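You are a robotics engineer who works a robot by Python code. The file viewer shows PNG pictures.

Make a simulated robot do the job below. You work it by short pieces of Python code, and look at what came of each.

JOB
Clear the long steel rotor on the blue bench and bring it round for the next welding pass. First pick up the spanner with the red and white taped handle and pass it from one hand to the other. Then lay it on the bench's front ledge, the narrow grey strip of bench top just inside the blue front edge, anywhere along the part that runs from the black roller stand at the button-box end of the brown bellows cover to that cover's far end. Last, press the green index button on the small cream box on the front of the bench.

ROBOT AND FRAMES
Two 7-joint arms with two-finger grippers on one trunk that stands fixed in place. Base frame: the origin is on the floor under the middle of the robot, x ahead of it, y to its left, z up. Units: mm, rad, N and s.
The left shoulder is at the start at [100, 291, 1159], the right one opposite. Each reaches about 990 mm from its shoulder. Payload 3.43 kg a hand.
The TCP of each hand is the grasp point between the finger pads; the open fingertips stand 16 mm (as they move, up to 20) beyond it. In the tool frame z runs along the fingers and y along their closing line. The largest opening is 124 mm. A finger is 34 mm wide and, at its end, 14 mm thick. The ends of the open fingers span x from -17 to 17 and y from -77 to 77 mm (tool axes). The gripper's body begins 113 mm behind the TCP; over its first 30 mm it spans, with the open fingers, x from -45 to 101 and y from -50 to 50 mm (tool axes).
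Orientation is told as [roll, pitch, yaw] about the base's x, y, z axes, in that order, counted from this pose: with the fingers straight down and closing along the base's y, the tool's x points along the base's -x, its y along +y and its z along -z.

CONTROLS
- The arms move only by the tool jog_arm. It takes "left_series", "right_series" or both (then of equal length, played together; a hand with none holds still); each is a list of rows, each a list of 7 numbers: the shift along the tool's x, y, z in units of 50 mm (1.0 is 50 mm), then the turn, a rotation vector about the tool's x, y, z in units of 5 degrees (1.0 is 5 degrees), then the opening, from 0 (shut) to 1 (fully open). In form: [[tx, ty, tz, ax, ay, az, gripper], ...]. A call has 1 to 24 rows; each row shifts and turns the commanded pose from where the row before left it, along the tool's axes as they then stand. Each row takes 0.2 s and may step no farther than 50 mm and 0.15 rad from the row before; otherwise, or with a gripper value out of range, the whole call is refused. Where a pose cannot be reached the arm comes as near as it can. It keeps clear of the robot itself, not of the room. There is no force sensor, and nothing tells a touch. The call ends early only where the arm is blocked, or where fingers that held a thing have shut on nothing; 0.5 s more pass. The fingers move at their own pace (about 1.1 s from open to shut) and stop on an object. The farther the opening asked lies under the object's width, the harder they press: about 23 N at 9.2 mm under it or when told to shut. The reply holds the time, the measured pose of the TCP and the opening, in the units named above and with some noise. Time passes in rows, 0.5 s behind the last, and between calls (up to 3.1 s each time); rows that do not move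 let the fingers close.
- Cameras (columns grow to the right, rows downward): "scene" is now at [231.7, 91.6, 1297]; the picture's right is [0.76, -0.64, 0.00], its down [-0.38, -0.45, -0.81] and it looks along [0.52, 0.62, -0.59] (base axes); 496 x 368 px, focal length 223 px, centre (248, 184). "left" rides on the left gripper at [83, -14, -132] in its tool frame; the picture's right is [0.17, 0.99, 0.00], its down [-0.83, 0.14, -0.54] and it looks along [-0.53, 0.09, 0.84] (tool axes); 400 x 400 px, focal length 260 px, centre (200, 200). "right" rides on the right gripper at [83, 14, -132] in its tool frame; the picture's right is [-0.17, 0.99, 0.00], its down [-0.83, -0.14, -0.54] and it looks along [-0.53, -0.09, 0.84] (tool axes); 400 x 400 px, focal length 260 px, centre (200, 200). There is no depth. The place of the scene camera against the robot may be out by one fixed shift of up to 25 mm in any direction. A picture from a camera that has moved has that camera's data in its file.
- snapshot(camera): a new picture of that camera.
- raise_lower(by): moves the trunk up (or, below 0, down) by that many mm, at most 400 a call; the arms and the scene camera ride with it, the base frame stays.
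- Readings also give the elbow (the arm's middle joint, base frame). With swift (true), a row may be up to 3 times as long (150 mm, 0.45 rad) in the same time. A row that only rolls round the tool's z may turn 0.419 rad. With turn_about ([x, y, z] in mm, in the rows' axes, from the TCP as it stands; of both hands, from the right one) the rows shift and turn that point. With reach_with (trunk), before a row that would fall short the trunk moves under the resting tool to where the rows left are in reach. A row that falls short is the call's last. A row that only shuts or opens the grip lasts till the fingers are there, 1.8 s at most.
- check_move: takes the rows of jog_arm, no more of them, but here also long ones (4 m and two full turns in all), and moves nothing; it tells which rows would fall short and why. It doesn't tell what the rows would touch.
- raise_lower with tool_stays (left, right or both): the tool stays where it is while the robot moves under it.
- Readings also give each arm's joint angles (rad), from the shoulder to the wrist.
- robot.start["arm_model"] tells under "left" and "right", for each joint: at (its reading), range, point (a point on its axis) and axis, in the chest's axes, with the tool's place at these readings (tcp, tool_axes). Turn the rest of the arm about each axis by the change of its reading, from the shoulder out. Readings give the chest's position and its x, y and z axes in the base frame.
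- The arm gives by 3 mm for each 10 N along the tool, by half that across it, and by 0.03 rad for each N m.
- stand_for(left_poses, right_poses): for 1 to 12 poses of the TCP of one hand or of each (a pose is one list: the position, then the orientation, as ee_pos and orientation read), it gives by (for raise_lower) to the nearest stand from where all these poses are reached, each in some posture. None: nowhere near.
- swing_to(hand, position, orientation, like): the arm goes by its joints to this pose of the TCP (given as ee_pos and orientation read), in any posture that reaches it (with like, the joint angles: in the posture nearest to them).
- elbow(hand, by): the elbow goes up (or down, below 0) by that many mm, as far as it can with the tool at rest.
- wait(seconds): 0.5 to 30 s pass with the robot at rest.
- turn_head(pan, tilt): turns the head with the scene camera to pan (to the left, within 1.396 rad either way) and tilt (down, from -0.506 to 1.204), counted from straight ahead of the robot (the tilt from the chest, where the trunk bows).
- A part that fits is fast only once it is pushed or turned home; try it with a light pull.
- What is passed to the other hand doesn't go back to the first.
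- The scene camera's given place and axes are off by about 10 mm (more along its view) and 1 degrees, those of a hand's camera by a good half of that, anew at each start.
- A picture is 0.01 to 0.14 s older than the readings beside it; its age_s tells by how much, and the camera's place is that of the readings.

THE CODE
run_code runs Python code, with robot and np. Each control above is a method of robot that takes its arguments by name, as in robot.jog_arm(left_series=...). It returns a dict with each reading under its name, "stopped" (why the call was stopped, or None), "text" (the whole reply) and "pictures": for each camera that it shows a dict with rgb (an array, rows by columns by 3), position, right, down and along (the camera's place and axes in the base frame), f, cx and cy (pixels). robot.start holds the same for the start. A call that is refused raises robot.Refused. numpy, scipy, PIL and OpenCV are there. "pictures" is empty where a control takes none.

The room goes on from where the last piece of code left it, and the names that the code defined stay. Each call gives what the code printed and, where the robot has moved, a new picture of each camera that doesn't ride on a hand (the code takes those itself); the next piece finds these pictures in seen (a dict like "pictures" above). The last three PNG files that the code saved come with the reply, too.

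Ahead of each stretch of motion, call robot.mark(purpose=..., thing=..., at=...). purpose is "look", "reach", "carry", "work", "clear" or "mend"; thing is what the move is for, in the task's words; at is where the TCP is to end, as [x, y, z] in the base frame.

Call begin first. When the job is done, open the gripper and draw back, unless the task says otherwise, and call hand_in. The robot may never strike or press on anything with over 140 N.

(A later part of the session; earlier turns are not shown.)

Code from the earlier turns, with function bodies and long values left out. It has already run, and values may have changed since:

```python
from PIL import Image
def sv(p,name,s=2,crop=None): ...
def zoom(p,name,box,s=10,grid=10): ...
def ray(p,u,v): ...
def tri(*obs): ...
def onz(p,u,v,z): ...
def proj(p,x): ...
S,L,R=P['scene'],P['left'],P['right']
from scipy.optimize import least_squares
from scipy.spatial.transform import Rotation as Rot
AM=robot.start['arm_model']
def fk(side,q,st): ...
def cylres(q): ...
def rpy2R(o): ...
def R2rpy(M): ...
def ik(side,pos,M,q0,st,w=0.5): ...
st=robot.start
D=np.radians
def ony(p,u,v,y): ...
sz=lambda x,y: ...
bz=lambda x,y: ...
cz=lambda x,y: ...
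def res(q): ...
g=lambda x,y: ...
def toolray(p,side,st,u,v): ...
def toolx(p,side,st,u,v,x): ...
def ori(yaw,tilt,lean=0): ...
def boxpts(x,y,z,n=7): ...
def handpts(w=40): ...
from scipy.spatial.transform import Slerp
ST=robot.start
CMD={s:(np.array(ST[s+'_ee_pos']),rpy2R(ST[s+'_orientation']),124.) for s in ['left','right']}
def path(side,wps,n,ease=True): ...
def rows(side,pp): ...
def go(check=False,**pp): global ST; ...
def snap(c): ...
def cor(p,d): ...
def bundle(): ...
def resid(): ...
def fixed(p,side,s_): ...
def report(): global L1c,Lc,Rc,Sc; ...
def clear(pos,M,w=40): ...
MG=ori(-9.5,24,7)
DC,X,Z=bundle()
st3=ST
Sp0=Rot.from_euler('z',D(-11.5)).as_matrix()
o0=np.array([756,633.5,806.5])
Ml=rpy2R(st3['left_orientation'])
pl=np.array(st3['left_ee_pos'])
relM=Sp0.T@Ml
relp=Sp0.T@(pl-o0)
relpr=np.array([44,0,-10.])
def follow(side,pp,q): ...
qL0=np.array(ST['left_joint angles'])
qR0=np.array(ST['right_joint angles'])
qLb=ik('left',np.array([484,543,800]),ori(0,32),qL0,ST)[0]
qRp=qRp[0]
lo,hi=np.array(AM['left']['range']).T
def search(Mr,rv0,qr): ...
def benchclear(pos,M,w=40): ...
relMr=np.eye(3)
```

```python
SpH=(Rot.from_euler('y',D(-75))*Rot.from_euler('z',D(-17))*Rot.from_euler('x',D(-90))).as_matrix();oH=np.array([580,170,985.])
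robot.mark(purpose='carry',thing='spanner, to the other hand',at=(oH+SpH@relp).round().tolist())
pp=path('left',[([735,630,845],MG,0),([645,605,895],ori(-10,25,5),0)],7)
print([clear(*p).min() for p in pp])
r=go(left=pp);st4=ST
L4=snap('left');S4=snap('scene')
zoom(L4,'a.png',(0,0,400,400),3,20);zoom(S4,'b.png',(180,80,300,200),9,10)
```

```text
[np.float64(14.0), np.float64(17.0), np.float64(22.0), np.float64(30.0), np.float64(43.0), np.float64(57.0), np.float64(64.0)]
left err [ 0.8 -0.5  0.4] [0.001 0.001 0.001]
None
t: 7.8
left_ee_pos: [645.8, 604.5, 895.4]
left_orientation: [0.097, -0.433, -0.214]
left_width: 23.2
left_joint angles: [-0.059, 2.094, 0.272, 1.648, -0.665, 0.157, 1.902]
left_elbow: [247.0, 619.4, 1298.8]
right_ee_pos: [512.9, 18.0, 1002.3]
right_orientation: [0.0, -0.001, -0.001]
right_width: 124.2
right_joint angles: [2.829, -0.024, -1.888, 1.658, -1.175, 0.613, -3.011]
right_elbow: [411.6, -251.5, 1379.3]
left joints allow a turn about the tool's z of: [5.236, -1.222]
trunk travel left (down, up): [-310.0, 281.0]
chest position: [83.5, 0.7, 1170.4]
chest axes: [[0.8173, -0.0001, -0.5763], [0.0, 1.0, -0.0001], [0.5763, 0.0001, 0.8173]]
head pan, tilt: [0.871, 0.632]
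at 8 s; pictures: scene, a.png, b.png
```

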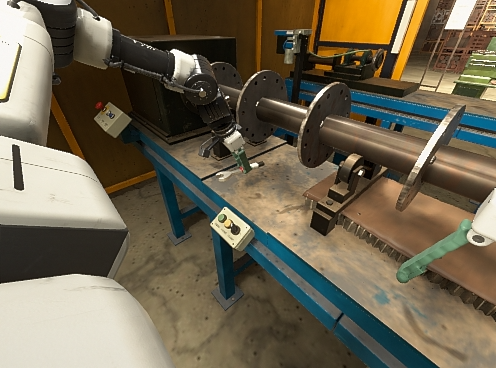

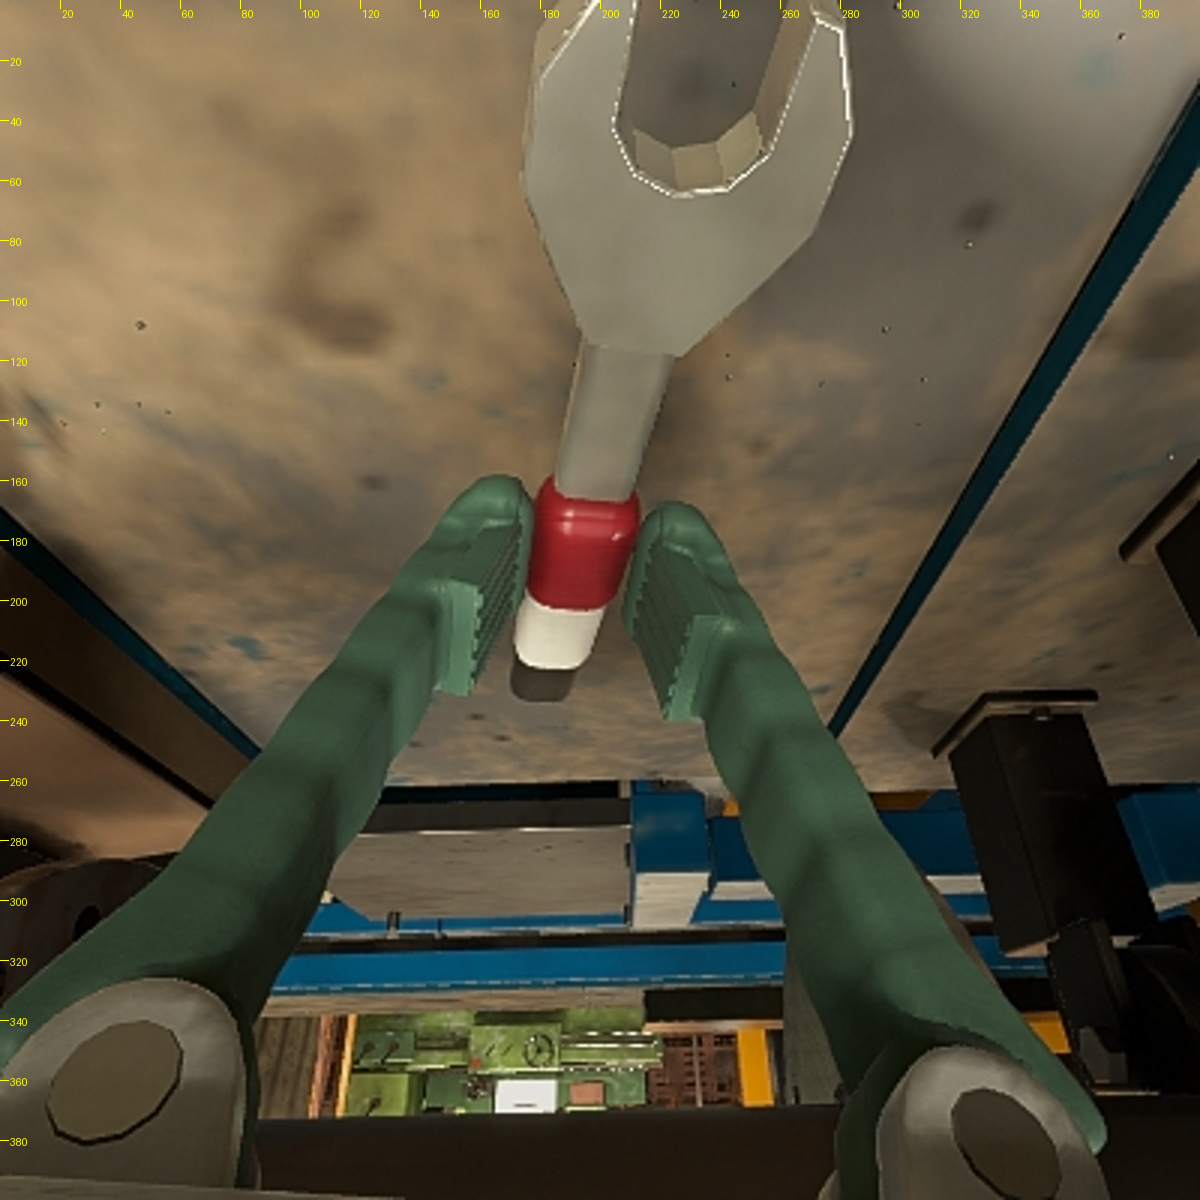

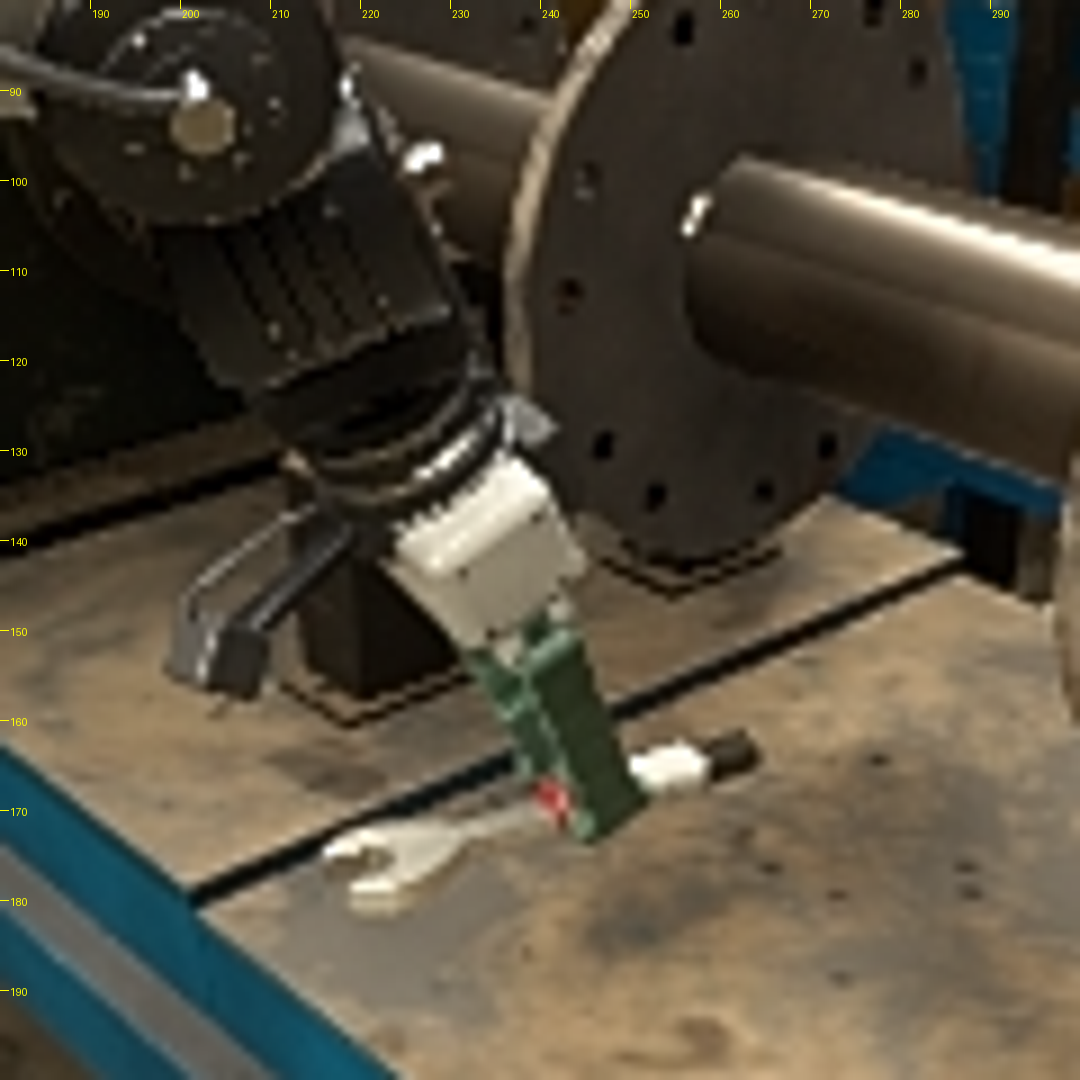

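```python
def sl(A,B,t): return Slerp([0,1],Rot.from_matrix([A,B]))(t).as_matrix()
MLh=SpH@relM;pLh=oH+SpH@relp
MRh=SpH@relMr;pRpre=oH+SpH@(relpr+[0,0,-65])
pL=path('left',[([580,440,965],sl(CMD['left'][1],MLh,.4),0),(pLh,MLh,0)],20)
pR=path('right',[([505,50,1005],sl(CMD['right'][1],MRh,.62),80),(pRpre,MRh,50)],20)
print(pLh,pRpre)
for pp in (pL,pR): print([int(clear(*p).min()) for p in pp],[int(benchclear(*p).min()) for p in pp])
r=go(True,left=pL,right=pR)
```

```text
[579.256 187.068 986.89 ] [ 585.215   85.413 1004.463]
[69, 83, 102, 120, 115, 108, 102, 96, 94, 94, 101, 107, 102, 96, 92, 93, 94, 96, 94, 94] [61, 70, 82, 92, 101, 110, 117, 122, 113, 101, 88, 78, 74, 76, 77, 71, 63, 54, 46, 43]
[154, 148, 139, 124, 109, 95, 79, 68, 62, 58, 57, 60, 66, 70, 73, 73, 69, 55, 47, 45] [170, 166, 162, 160, 159, 160, 161, 164, 167, 170, 157, 133, 110, 85, 61, 40, 27, 27, 33, 35]
left_series max step 26.5 0.097
right_series max step 17.6 0.136
every row is in reach
at 8 s; pictures: scene
```

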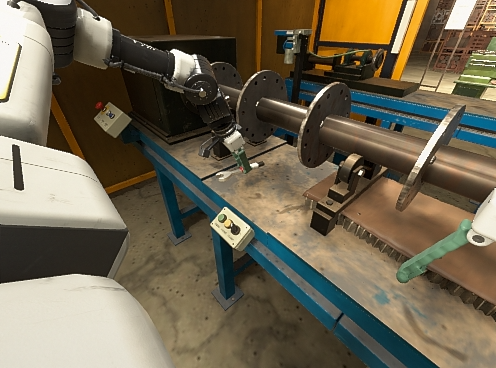

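```python
oH=np.array([568,170,1010.])
pLh=oH+SpH@relp;pRpre=oH+SpH@(relpr+[0,0,-55])
pL=path('left',[([575,440,975],sl(CMD['left'][1],MLh,.4),0),(pLh,MLh,0)],20)
pR=path('right',[([505,55,1020],sl(CMD['right'][1],MRh,.62),80),(pRpre,MRh,50)],20)
for pp in (pL,pR): print(min(int(clear(*p).min()) for p in pp),min(int(benchclear(*p).min()) for p in pp))
r=go(True,left=pL,right=pR)
assert 'every row is in reach' in r['text']
robot.mark(purpose='look',thing="bench's front ledge and the hand-over place",at=CMD['left'][0].tolist())
r=robot.turn_head(pan=0.1,tilt=0.75);S5=snap('scene');st5=r
zoom(S5,'c.png',(0,0,496,368),3,20)
robot.mark(purpose='carry',thing='spanner, to the other hand',at=pLh.round().tolist())
r=go(left=pL,right=pR);st6=ST
L6=snap('left');R6=snap('right');S6=snap('scene')
zoom(R6,'a.png',(0,0,400,400),3,20);zoom(L6,'b.png',(0,0,400,400),3,20)
```

```text
69 62
60 45
left_series max step 26.8 0.098
right_series max step 15.8 0.136
every row is in reach
left err [-2.2 -0.1  1.8] [0.003 0.004 0.004]
right err [-0.9  0.7  1. ] [0.004 0.005 0.001]
None
t: 13.8
left_ee_pos: [565.1, 187.0, 1013.7]
left_orientation: [-1.882, -1.297, 0.45]
left_width: 23.2
left_joint angles: [1.044, 0.901, -0.358, 1.874, -0.712, 0.689, 1.218]
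left_elbow: [231.9, 584.7, 947.7]
right_ee_pos: [573.1, 95.7, 1033.3]
right_orientation: [-2.396, 1.171, 2.278]
right_width: 50.7
right_joint angles: [1.407, 0.461, -1.056, 1.77, -0.182, 0.393, -1.881]
right_elbow: [364.5, -439.0, 921.4]
left joints allow a turn about the tool's z of: [4.363, -1.92]
right joints allow a turn about the tool's z of: [5.411, -1.396]
trunk travel left (down, up): [-310.0, 281.0]
chest position: [83.7, 0.0, 1172.2]
chest axes: [[0.8182, 0.0, -0.5749], [0.0, 1.0, 0.0], [0.5749, 0.0, 0.8182]]
head pan, tilt: [0.101, 0.752]
at 14 s; pictures: scene, c.png, a.png, b.png
```

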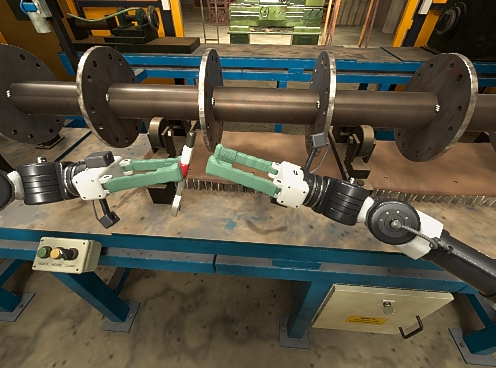

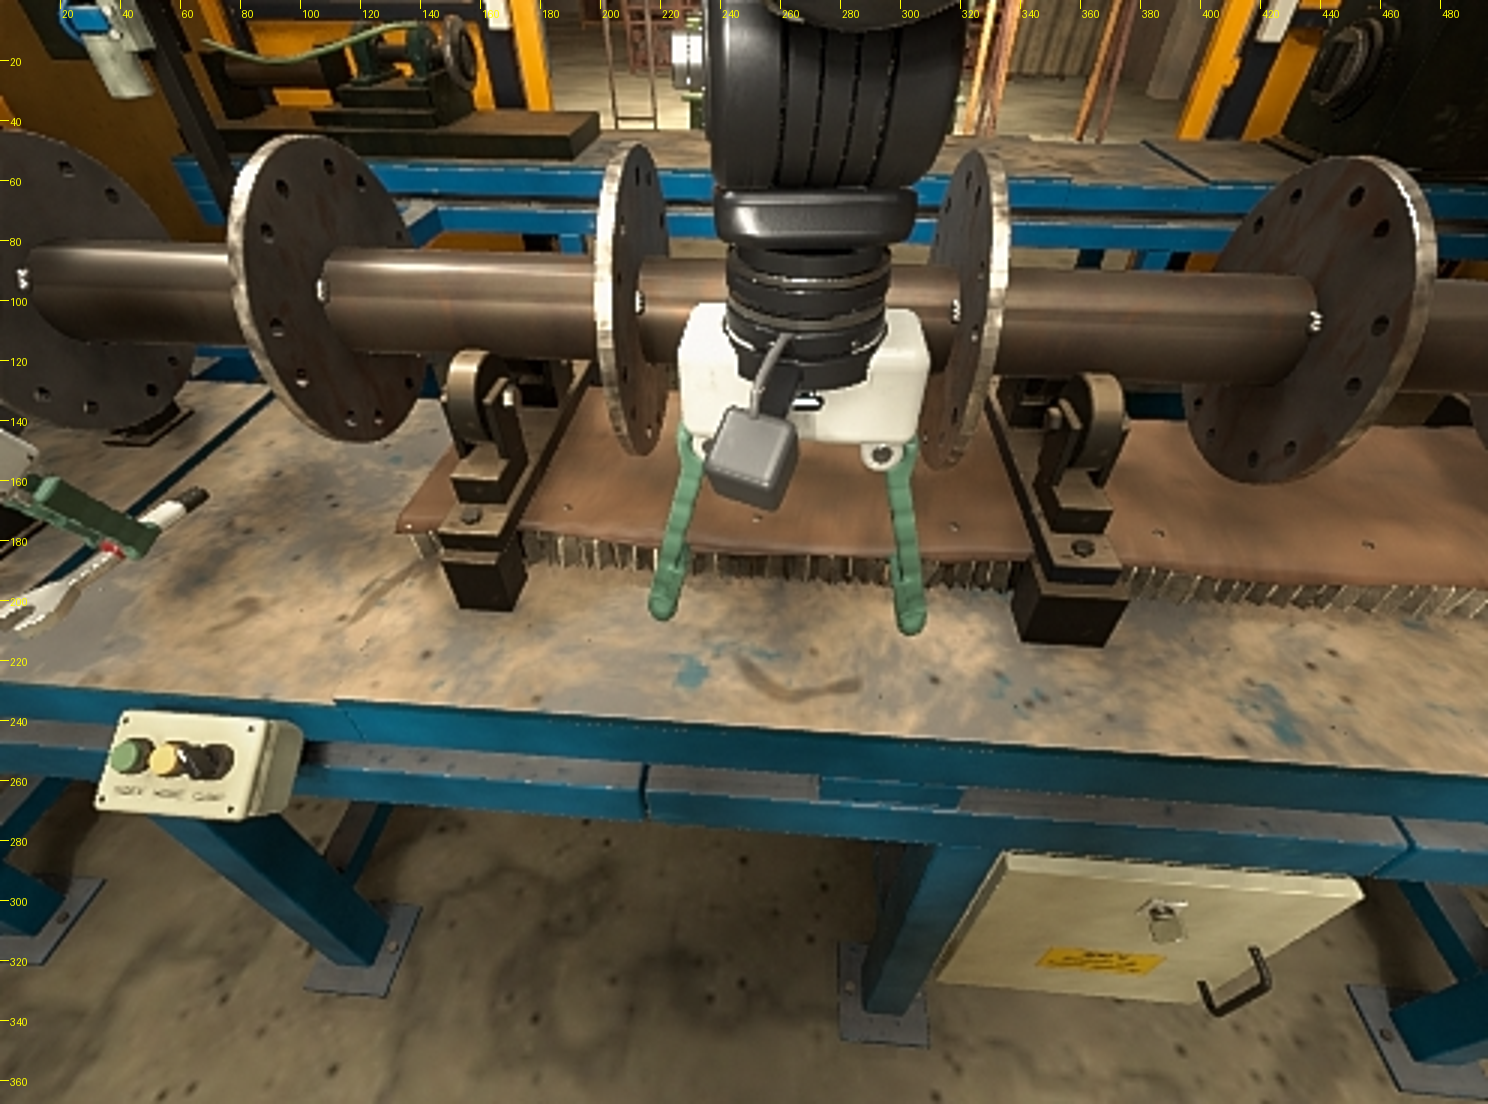

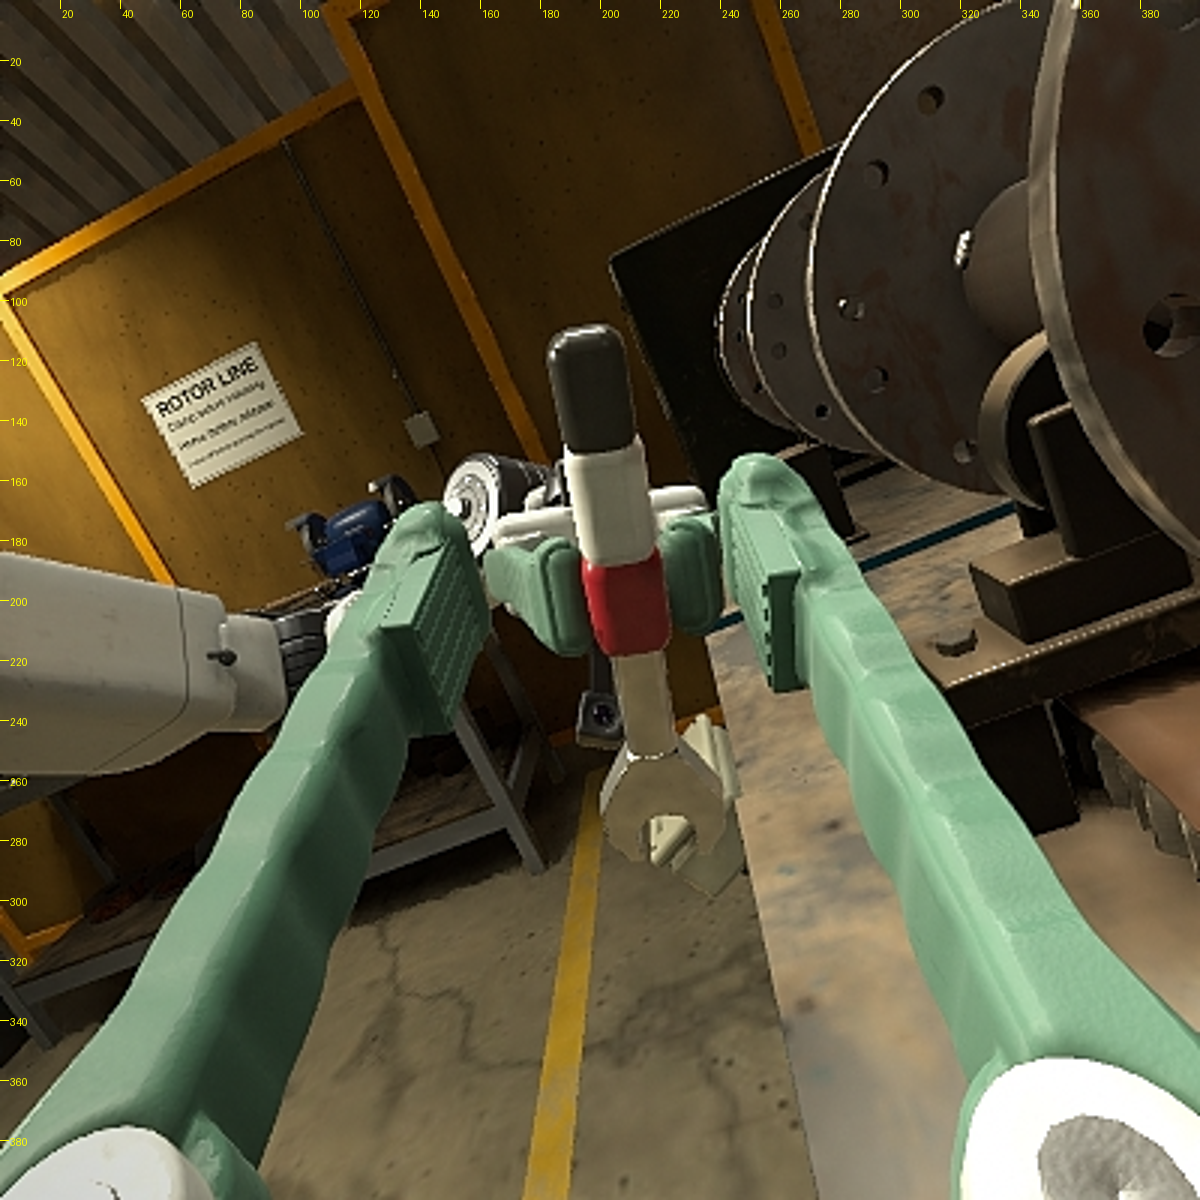

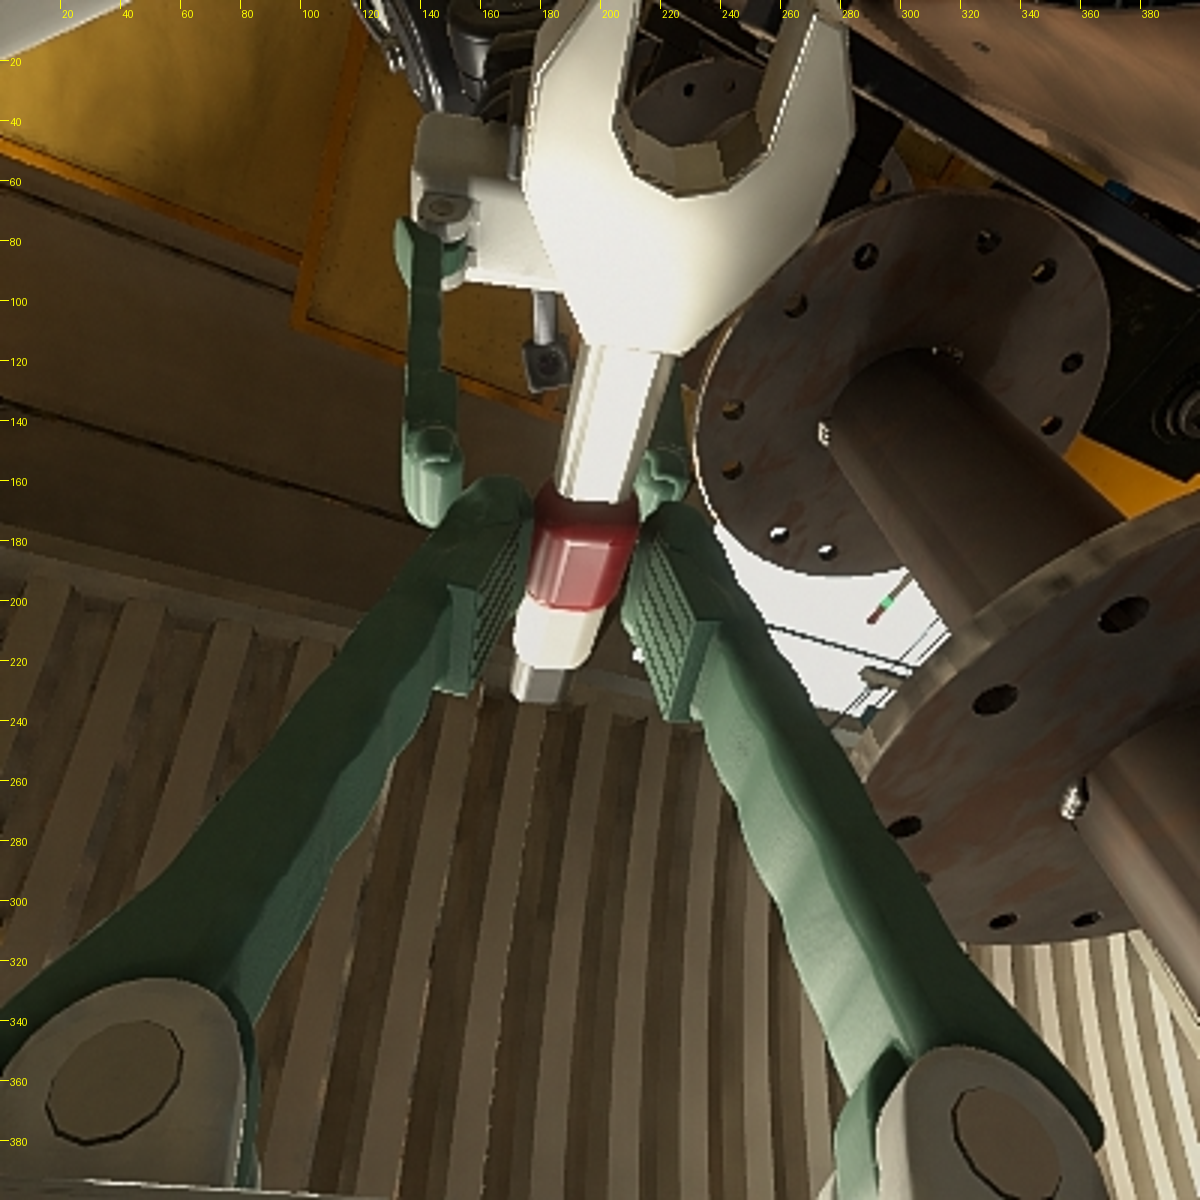

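```python
from PIL import ImageDraw
def over(p,name,box,s,polys):
    zoom(p,name,box,s,10);im=Image.open(name);d=ImageDraw.Draw(im)
    for pl_,c in polys:
        uv=[tuple((proj(p,x)-box[:2])*s) for x in pl_]
        d.line(uv,fill=c,width=1)
        for u,v in uv:d.ellipse([u-2,v-2,u+2,v+2],fill=c)
    im.save(name)
def pose(s_,h): return np.array(s_[h+'_ee_pos']),rpy2R(s_[h+'_orientation'])
def sppolys(o,Sp):
    out=[]
    for a,b,w in [(-18,19,12),(19,50,11),(50,76,10),(-104,-18,0.1)]:
        out.append(([o+Sp@[x,y,0] for x,y in [(a,-w),(b,-w),(b,w),(a,w),(a,-w)]],(0,255,255)))
    return out
def fpolys(s_,h):
    p,M=pose(s_,h);w=s_[h+'_width']/2+7
    return [([p+M@[x,sg*w,z] for x,z in [(-17,-15),(-17,19),(17,19),(17,-15)]],(255,0,255)) for sg in (-1,1)]
p,M=pose(st6,'left');Sp=M@relM.T;o=p-Sp@relp
pr,Mr=pose(st6,'right');print(Mr.T@(o-pr))
R6c=cor(R6,DC['R']);S6c=cor(S6,DC['S']);L6c=cor(L6,DC['L'])
print(Mr.T@(R6['position']-pr),rpy2R(st['right_orientation']).T@(R['position']-st['right_ee_pos']))
pol=sppolys(o,Sp)+fpolys(st6,'left')+fpolys(st6,'right')
over(R6c,'a.png',(110,95,290,300),6,pol);over(S6c,'b.png',(150,120,260,225),11,pol)
zoom(R6,'c.png',(40,105,110,170),14,10)
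```

```text
[-43.625  -1.079  64.21 ]
[  82.755   12.442 -130.59 ] [  84.382   14.515 -132.984]
at 14 s; pictures: a.png, b.png, c.png
```

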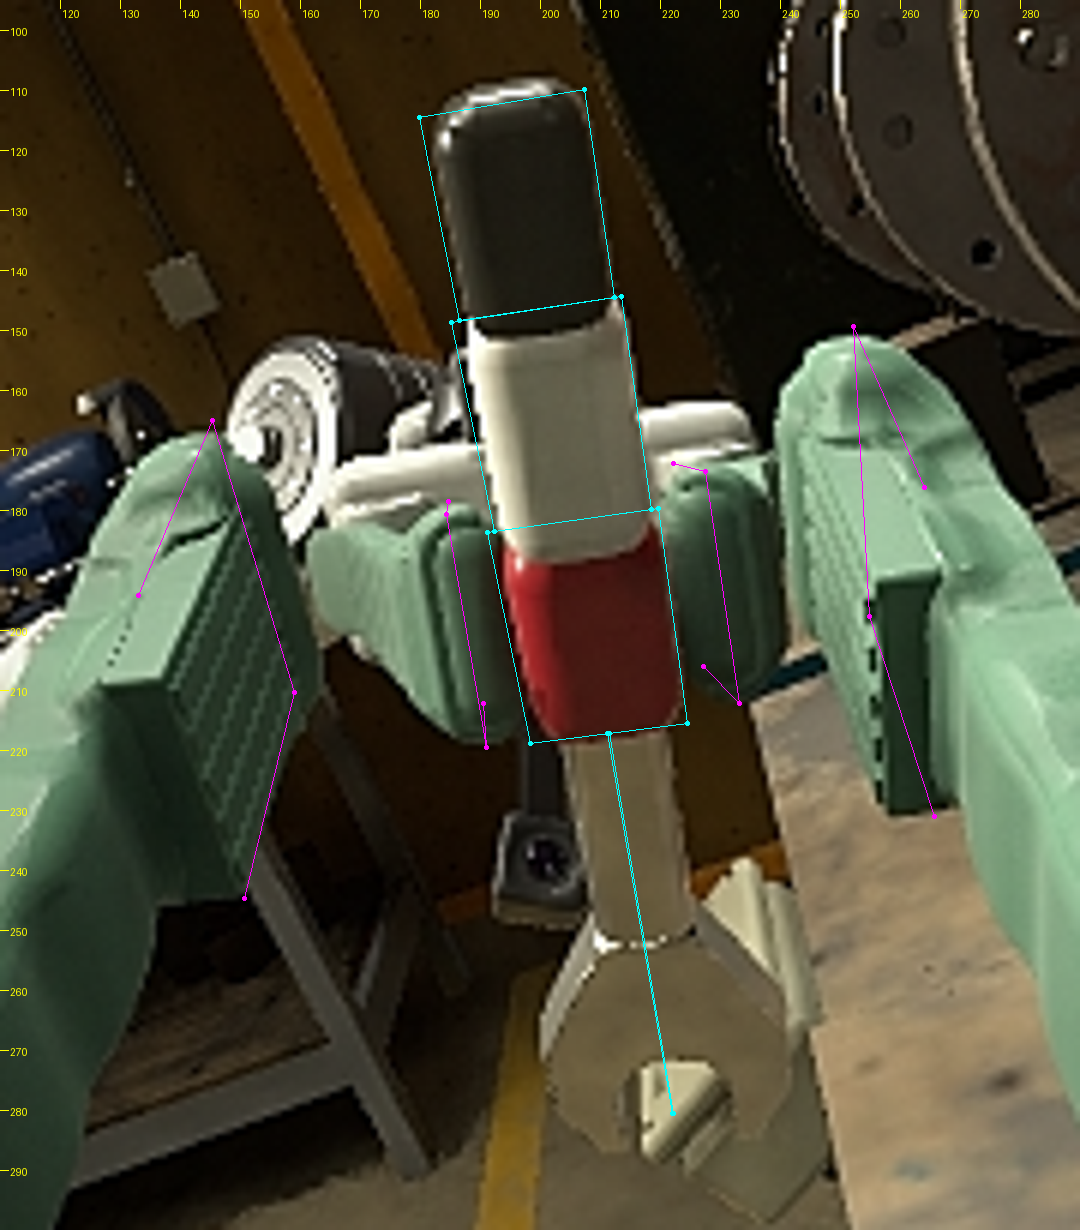

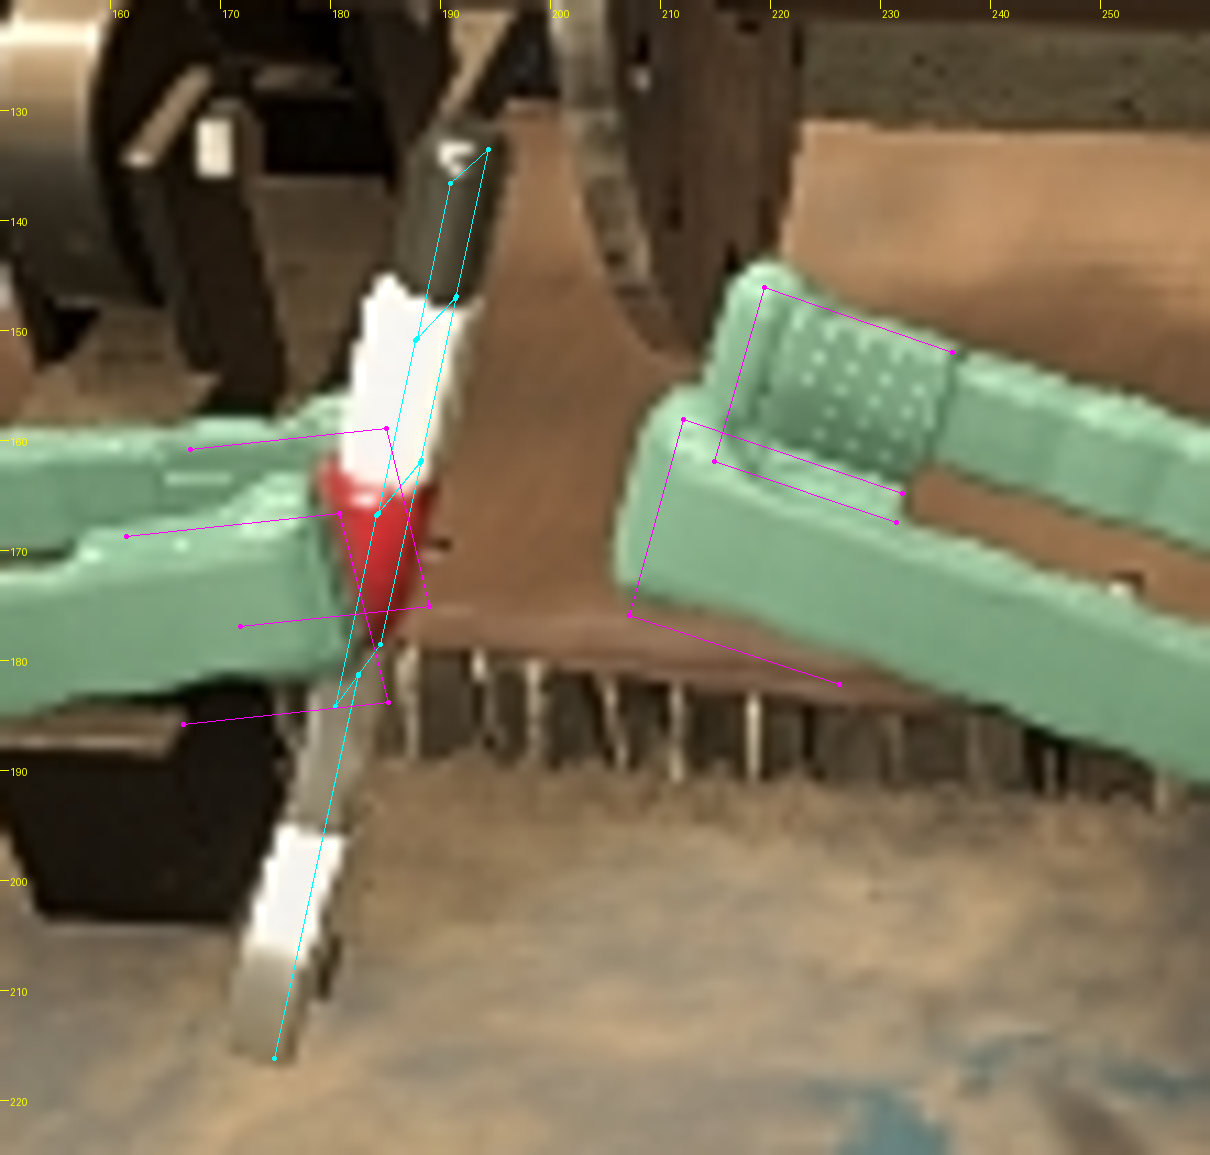

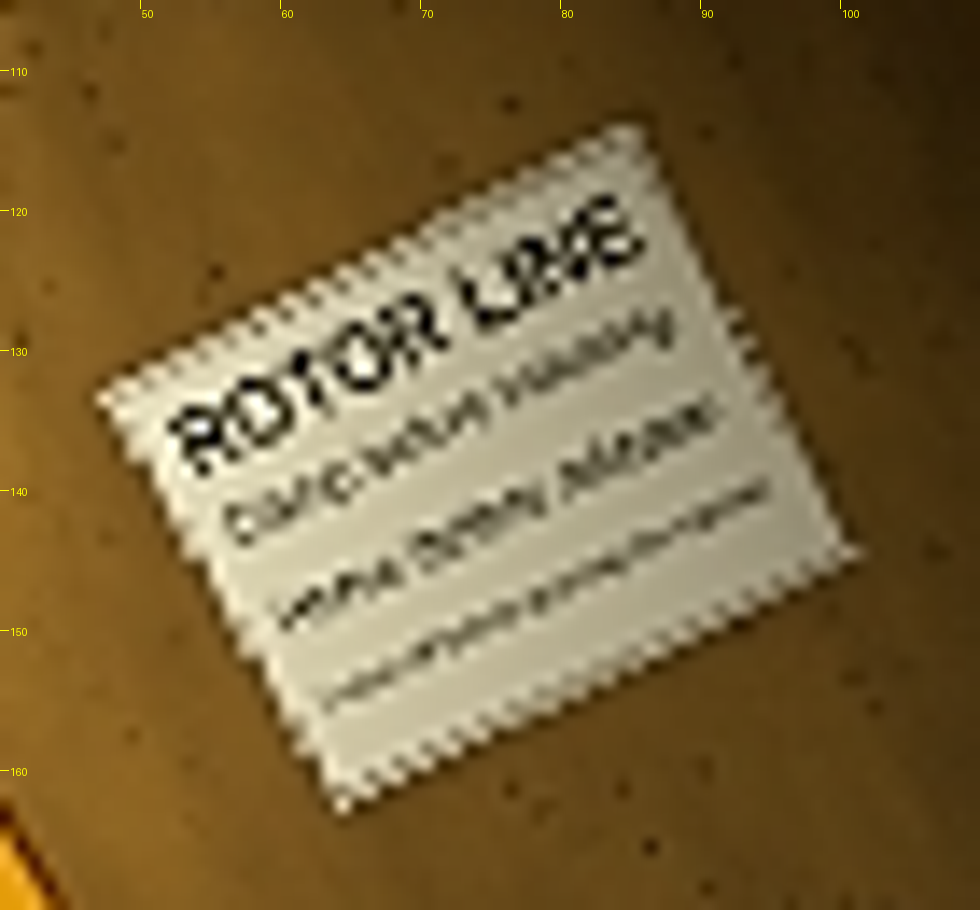

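```python
pr0,Mr0,_=CMD['right']
pRg=pr0+Mr0@[-1.5,-0.5,55]
robot.mark(purpose='reach',thing='spanner held in the left hand',at=pRg.round().tolist())
pp=path('right',[(pRg,Mr0,36)],4)+[(pRg,Mr0,36),(pRg,Mr0,0),(pRg,Mr0,0)]
r=go(True,right=pp)
assert 'every row is in reach' in r['text']
r=go(right=pp);st7=ST
L7=snap('left');R7=snap('right');S7=snap('scene')
zoom(R7,'a.png',(0,0,400,400),3,20);zoom(L7,'b.png',(0,0,400,400),3,20);zoom(S7,'c.png',(150,120,260,225),11,10)
```

```text
right_series max step 20.6 0.0
every row is in reach
right err [-0.5  0.2 -1.1] [0.001 0.002 0.004]
None
t: 15.7
left_ee_pos: [564.9, 187.5, 1013.6]
left_orientation: [-1.878, -1.297, 0.446]
left_width: 23.2
left_joint angles: [1.044, 0.902, -0.356, 1.876, -0.714, 0.689, 1.218]
left_elbow: [231.9, 587.4, 947.8]
right_ee_pos: [576.8, 148.2, 1045.5]
right_orientation: [-2.398, 1.176, 2.279]
right_width: 21.3
right_joint angles: [1.452, 0.34, -1.079, 1.705, -0.187, 0.332, -1.895]
right_elbow: [387.3, -393.8, 924.0]
right joints allow a turn about the tool's z of: [5.411, -1.745]
trunk travel left (down, up): [-310.0, 281.0]
chest position: [83.9, 0.0, 1172.1]
chest axes: [[0.8181, 0.0, -0.5751], [0.0, 1.0, 0.0], [0.5751, 0.0, 0.8181]]
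head pan, tilt: [0.101, 0.752]
at 16 s; pictures: scene, a.png, b.png, c.png
```

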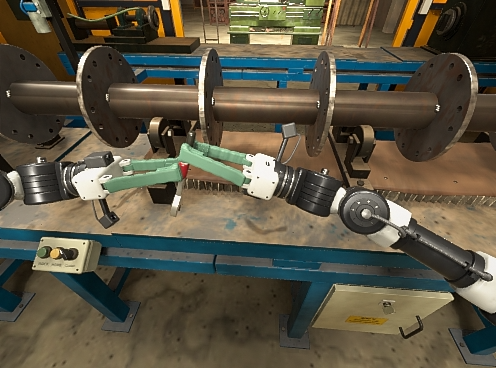

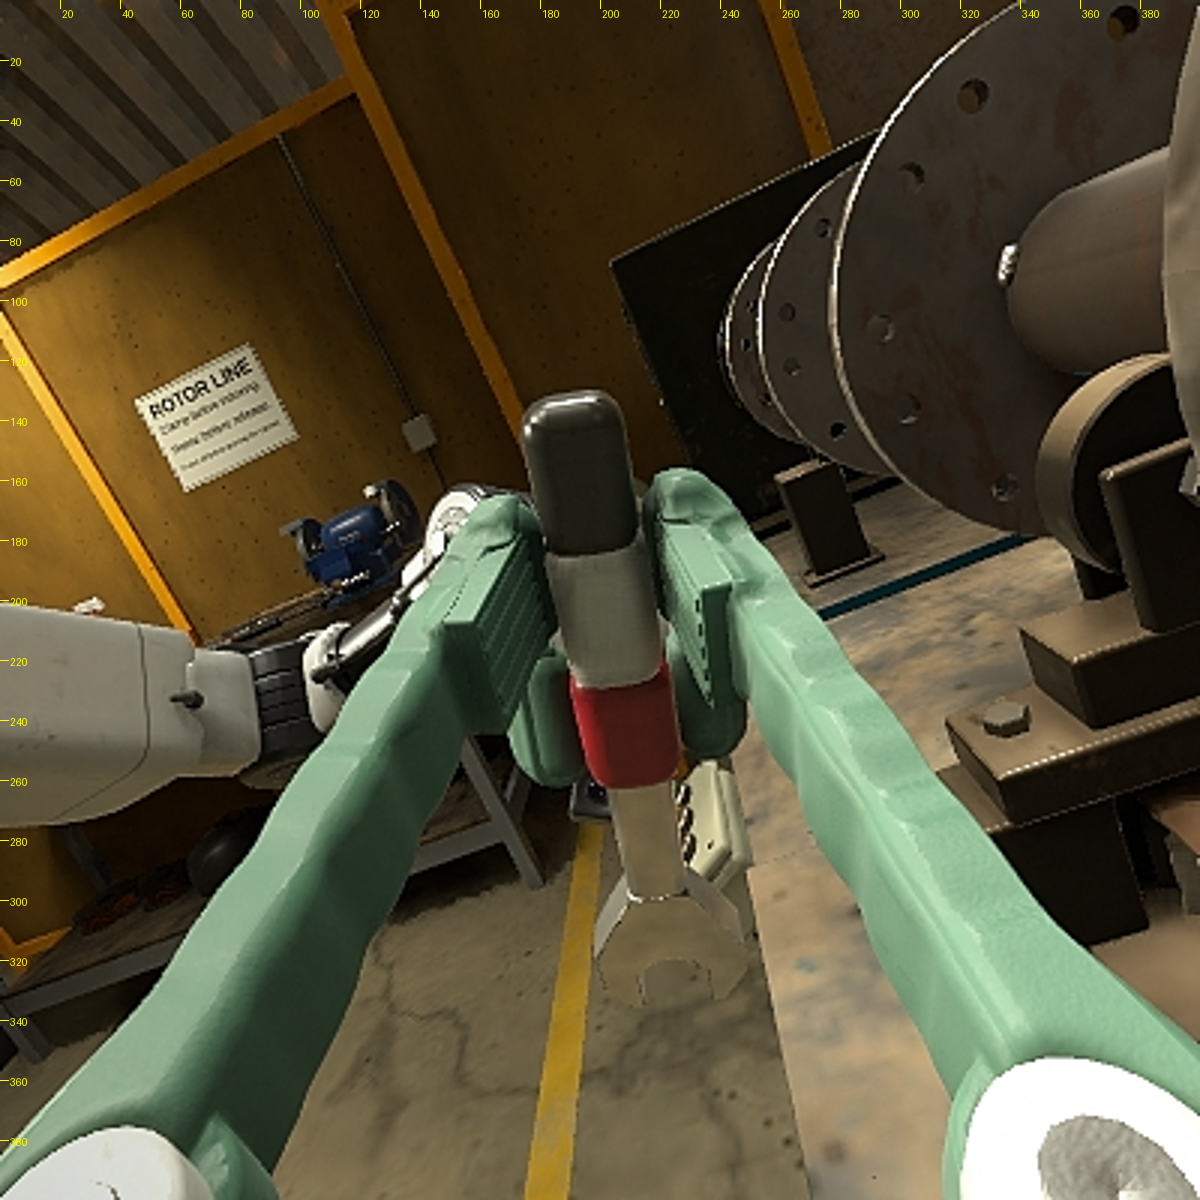

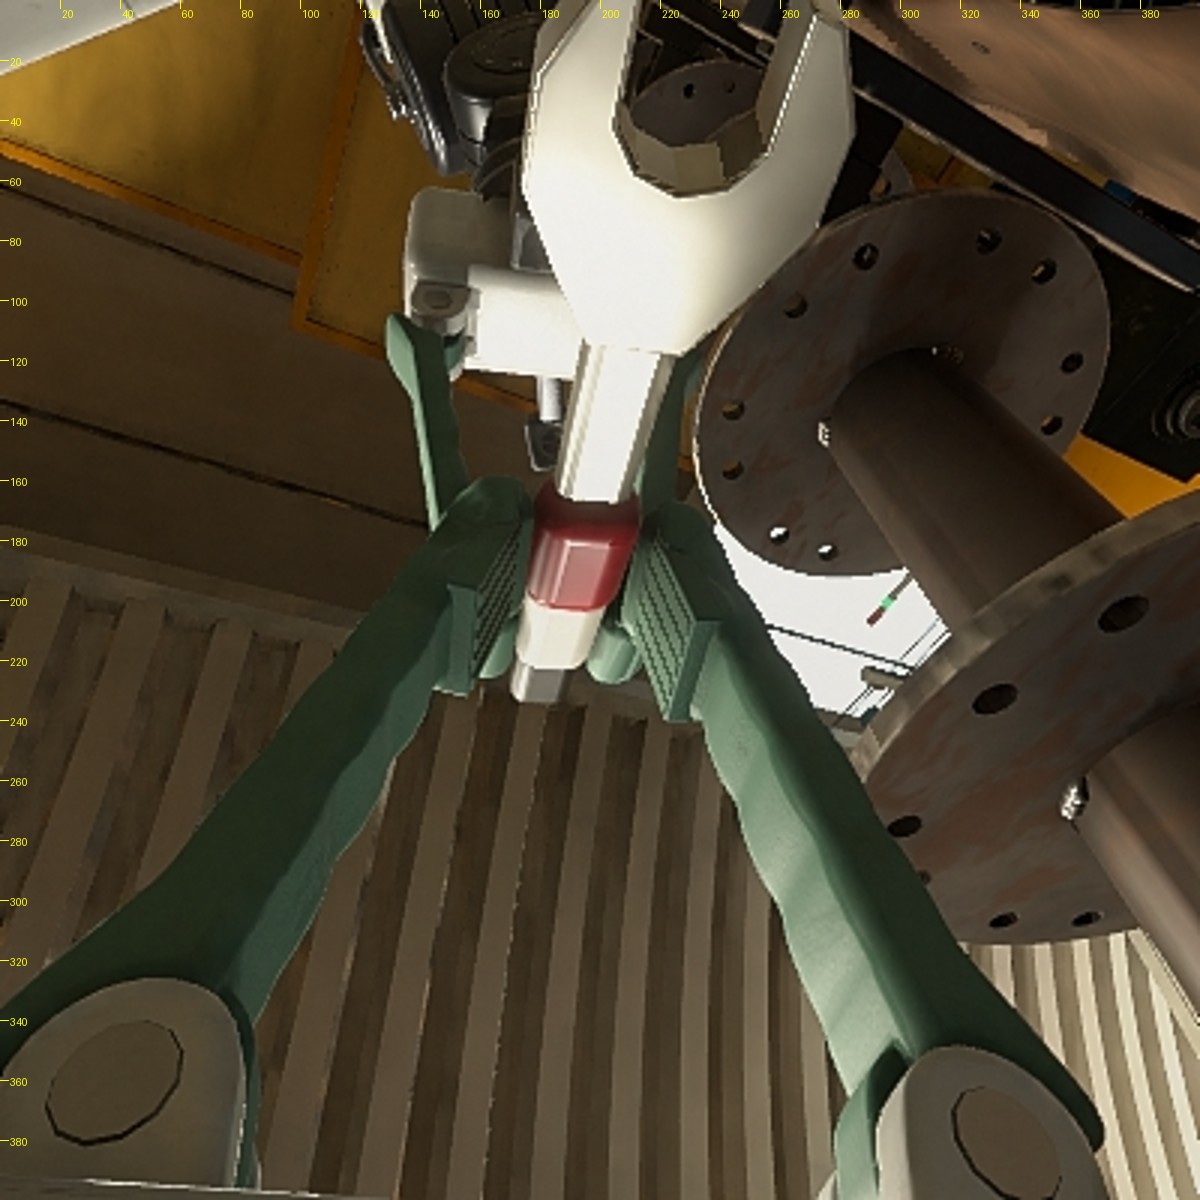

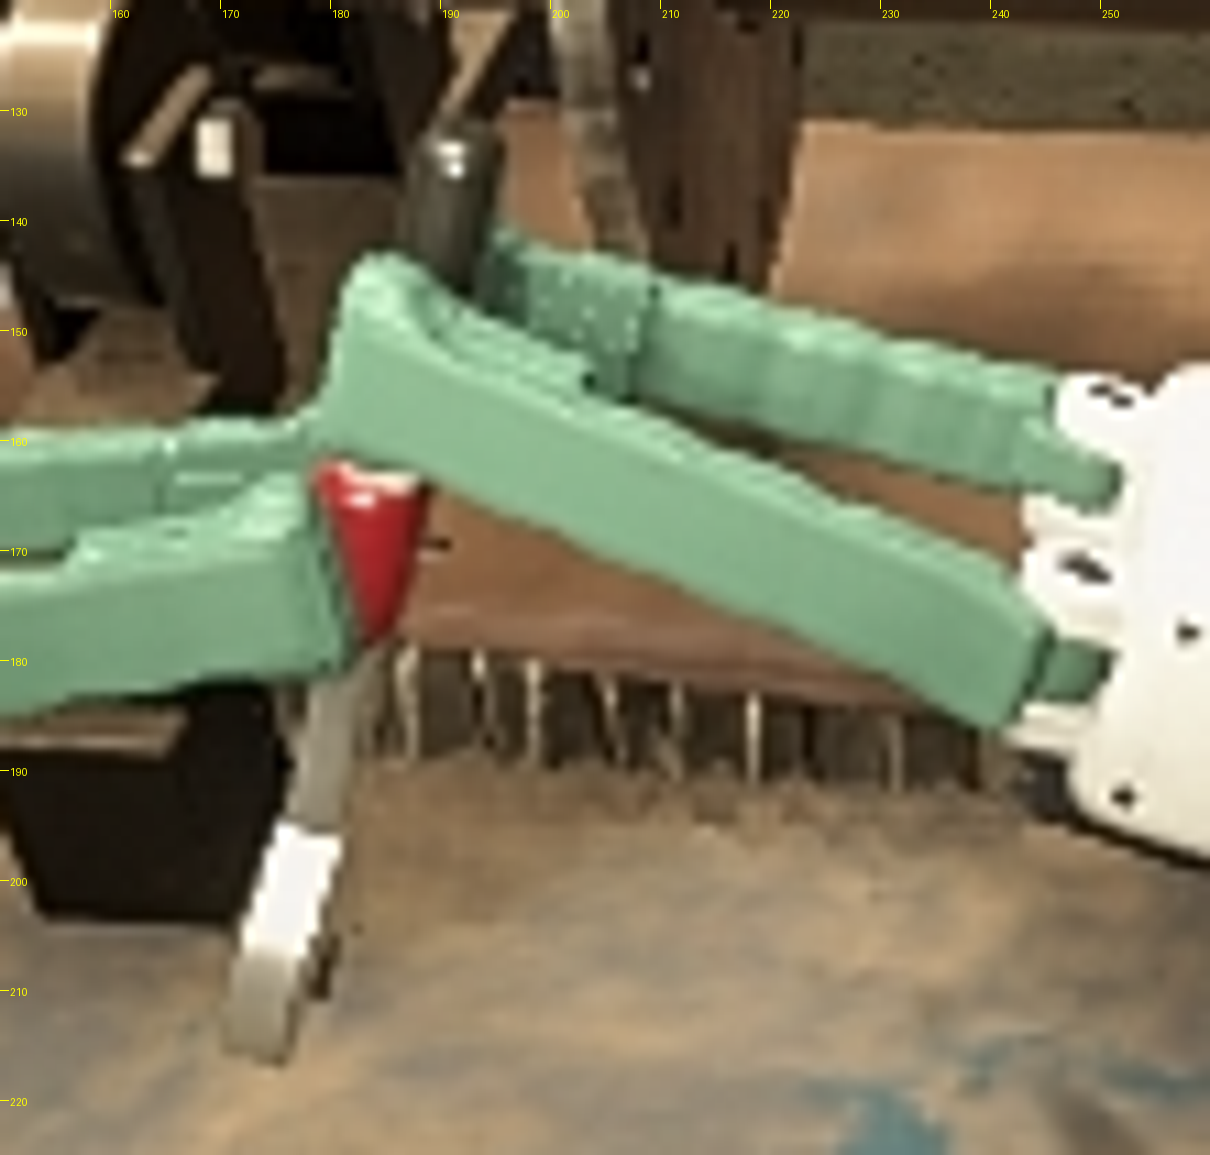

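```python
zoom(S5,'a.png',(130,170,330,290),7,10);zoom(S5,'b.png',(20,215,130,285),12,10);zoom(R,'c.png',(100,120,320,260),6,10)
print({k:v for k,v in S5.items() if k!='rgb'})
```

```text
{'position': array([ 266.3,   11.4, 1282.9]), 'right': array([ 0.101, -0.995,  0.   ]), 'down': array([-0.679, -0.069, -0.73 ]), 'along': array([ 0.727,  0.074, -0.683]), 'f': 223.0, 'cx': 248.0, 'cy': 184.0, 'age_s': 0.029}
at 16 s; pictures: a.png, b.png, c.png
```

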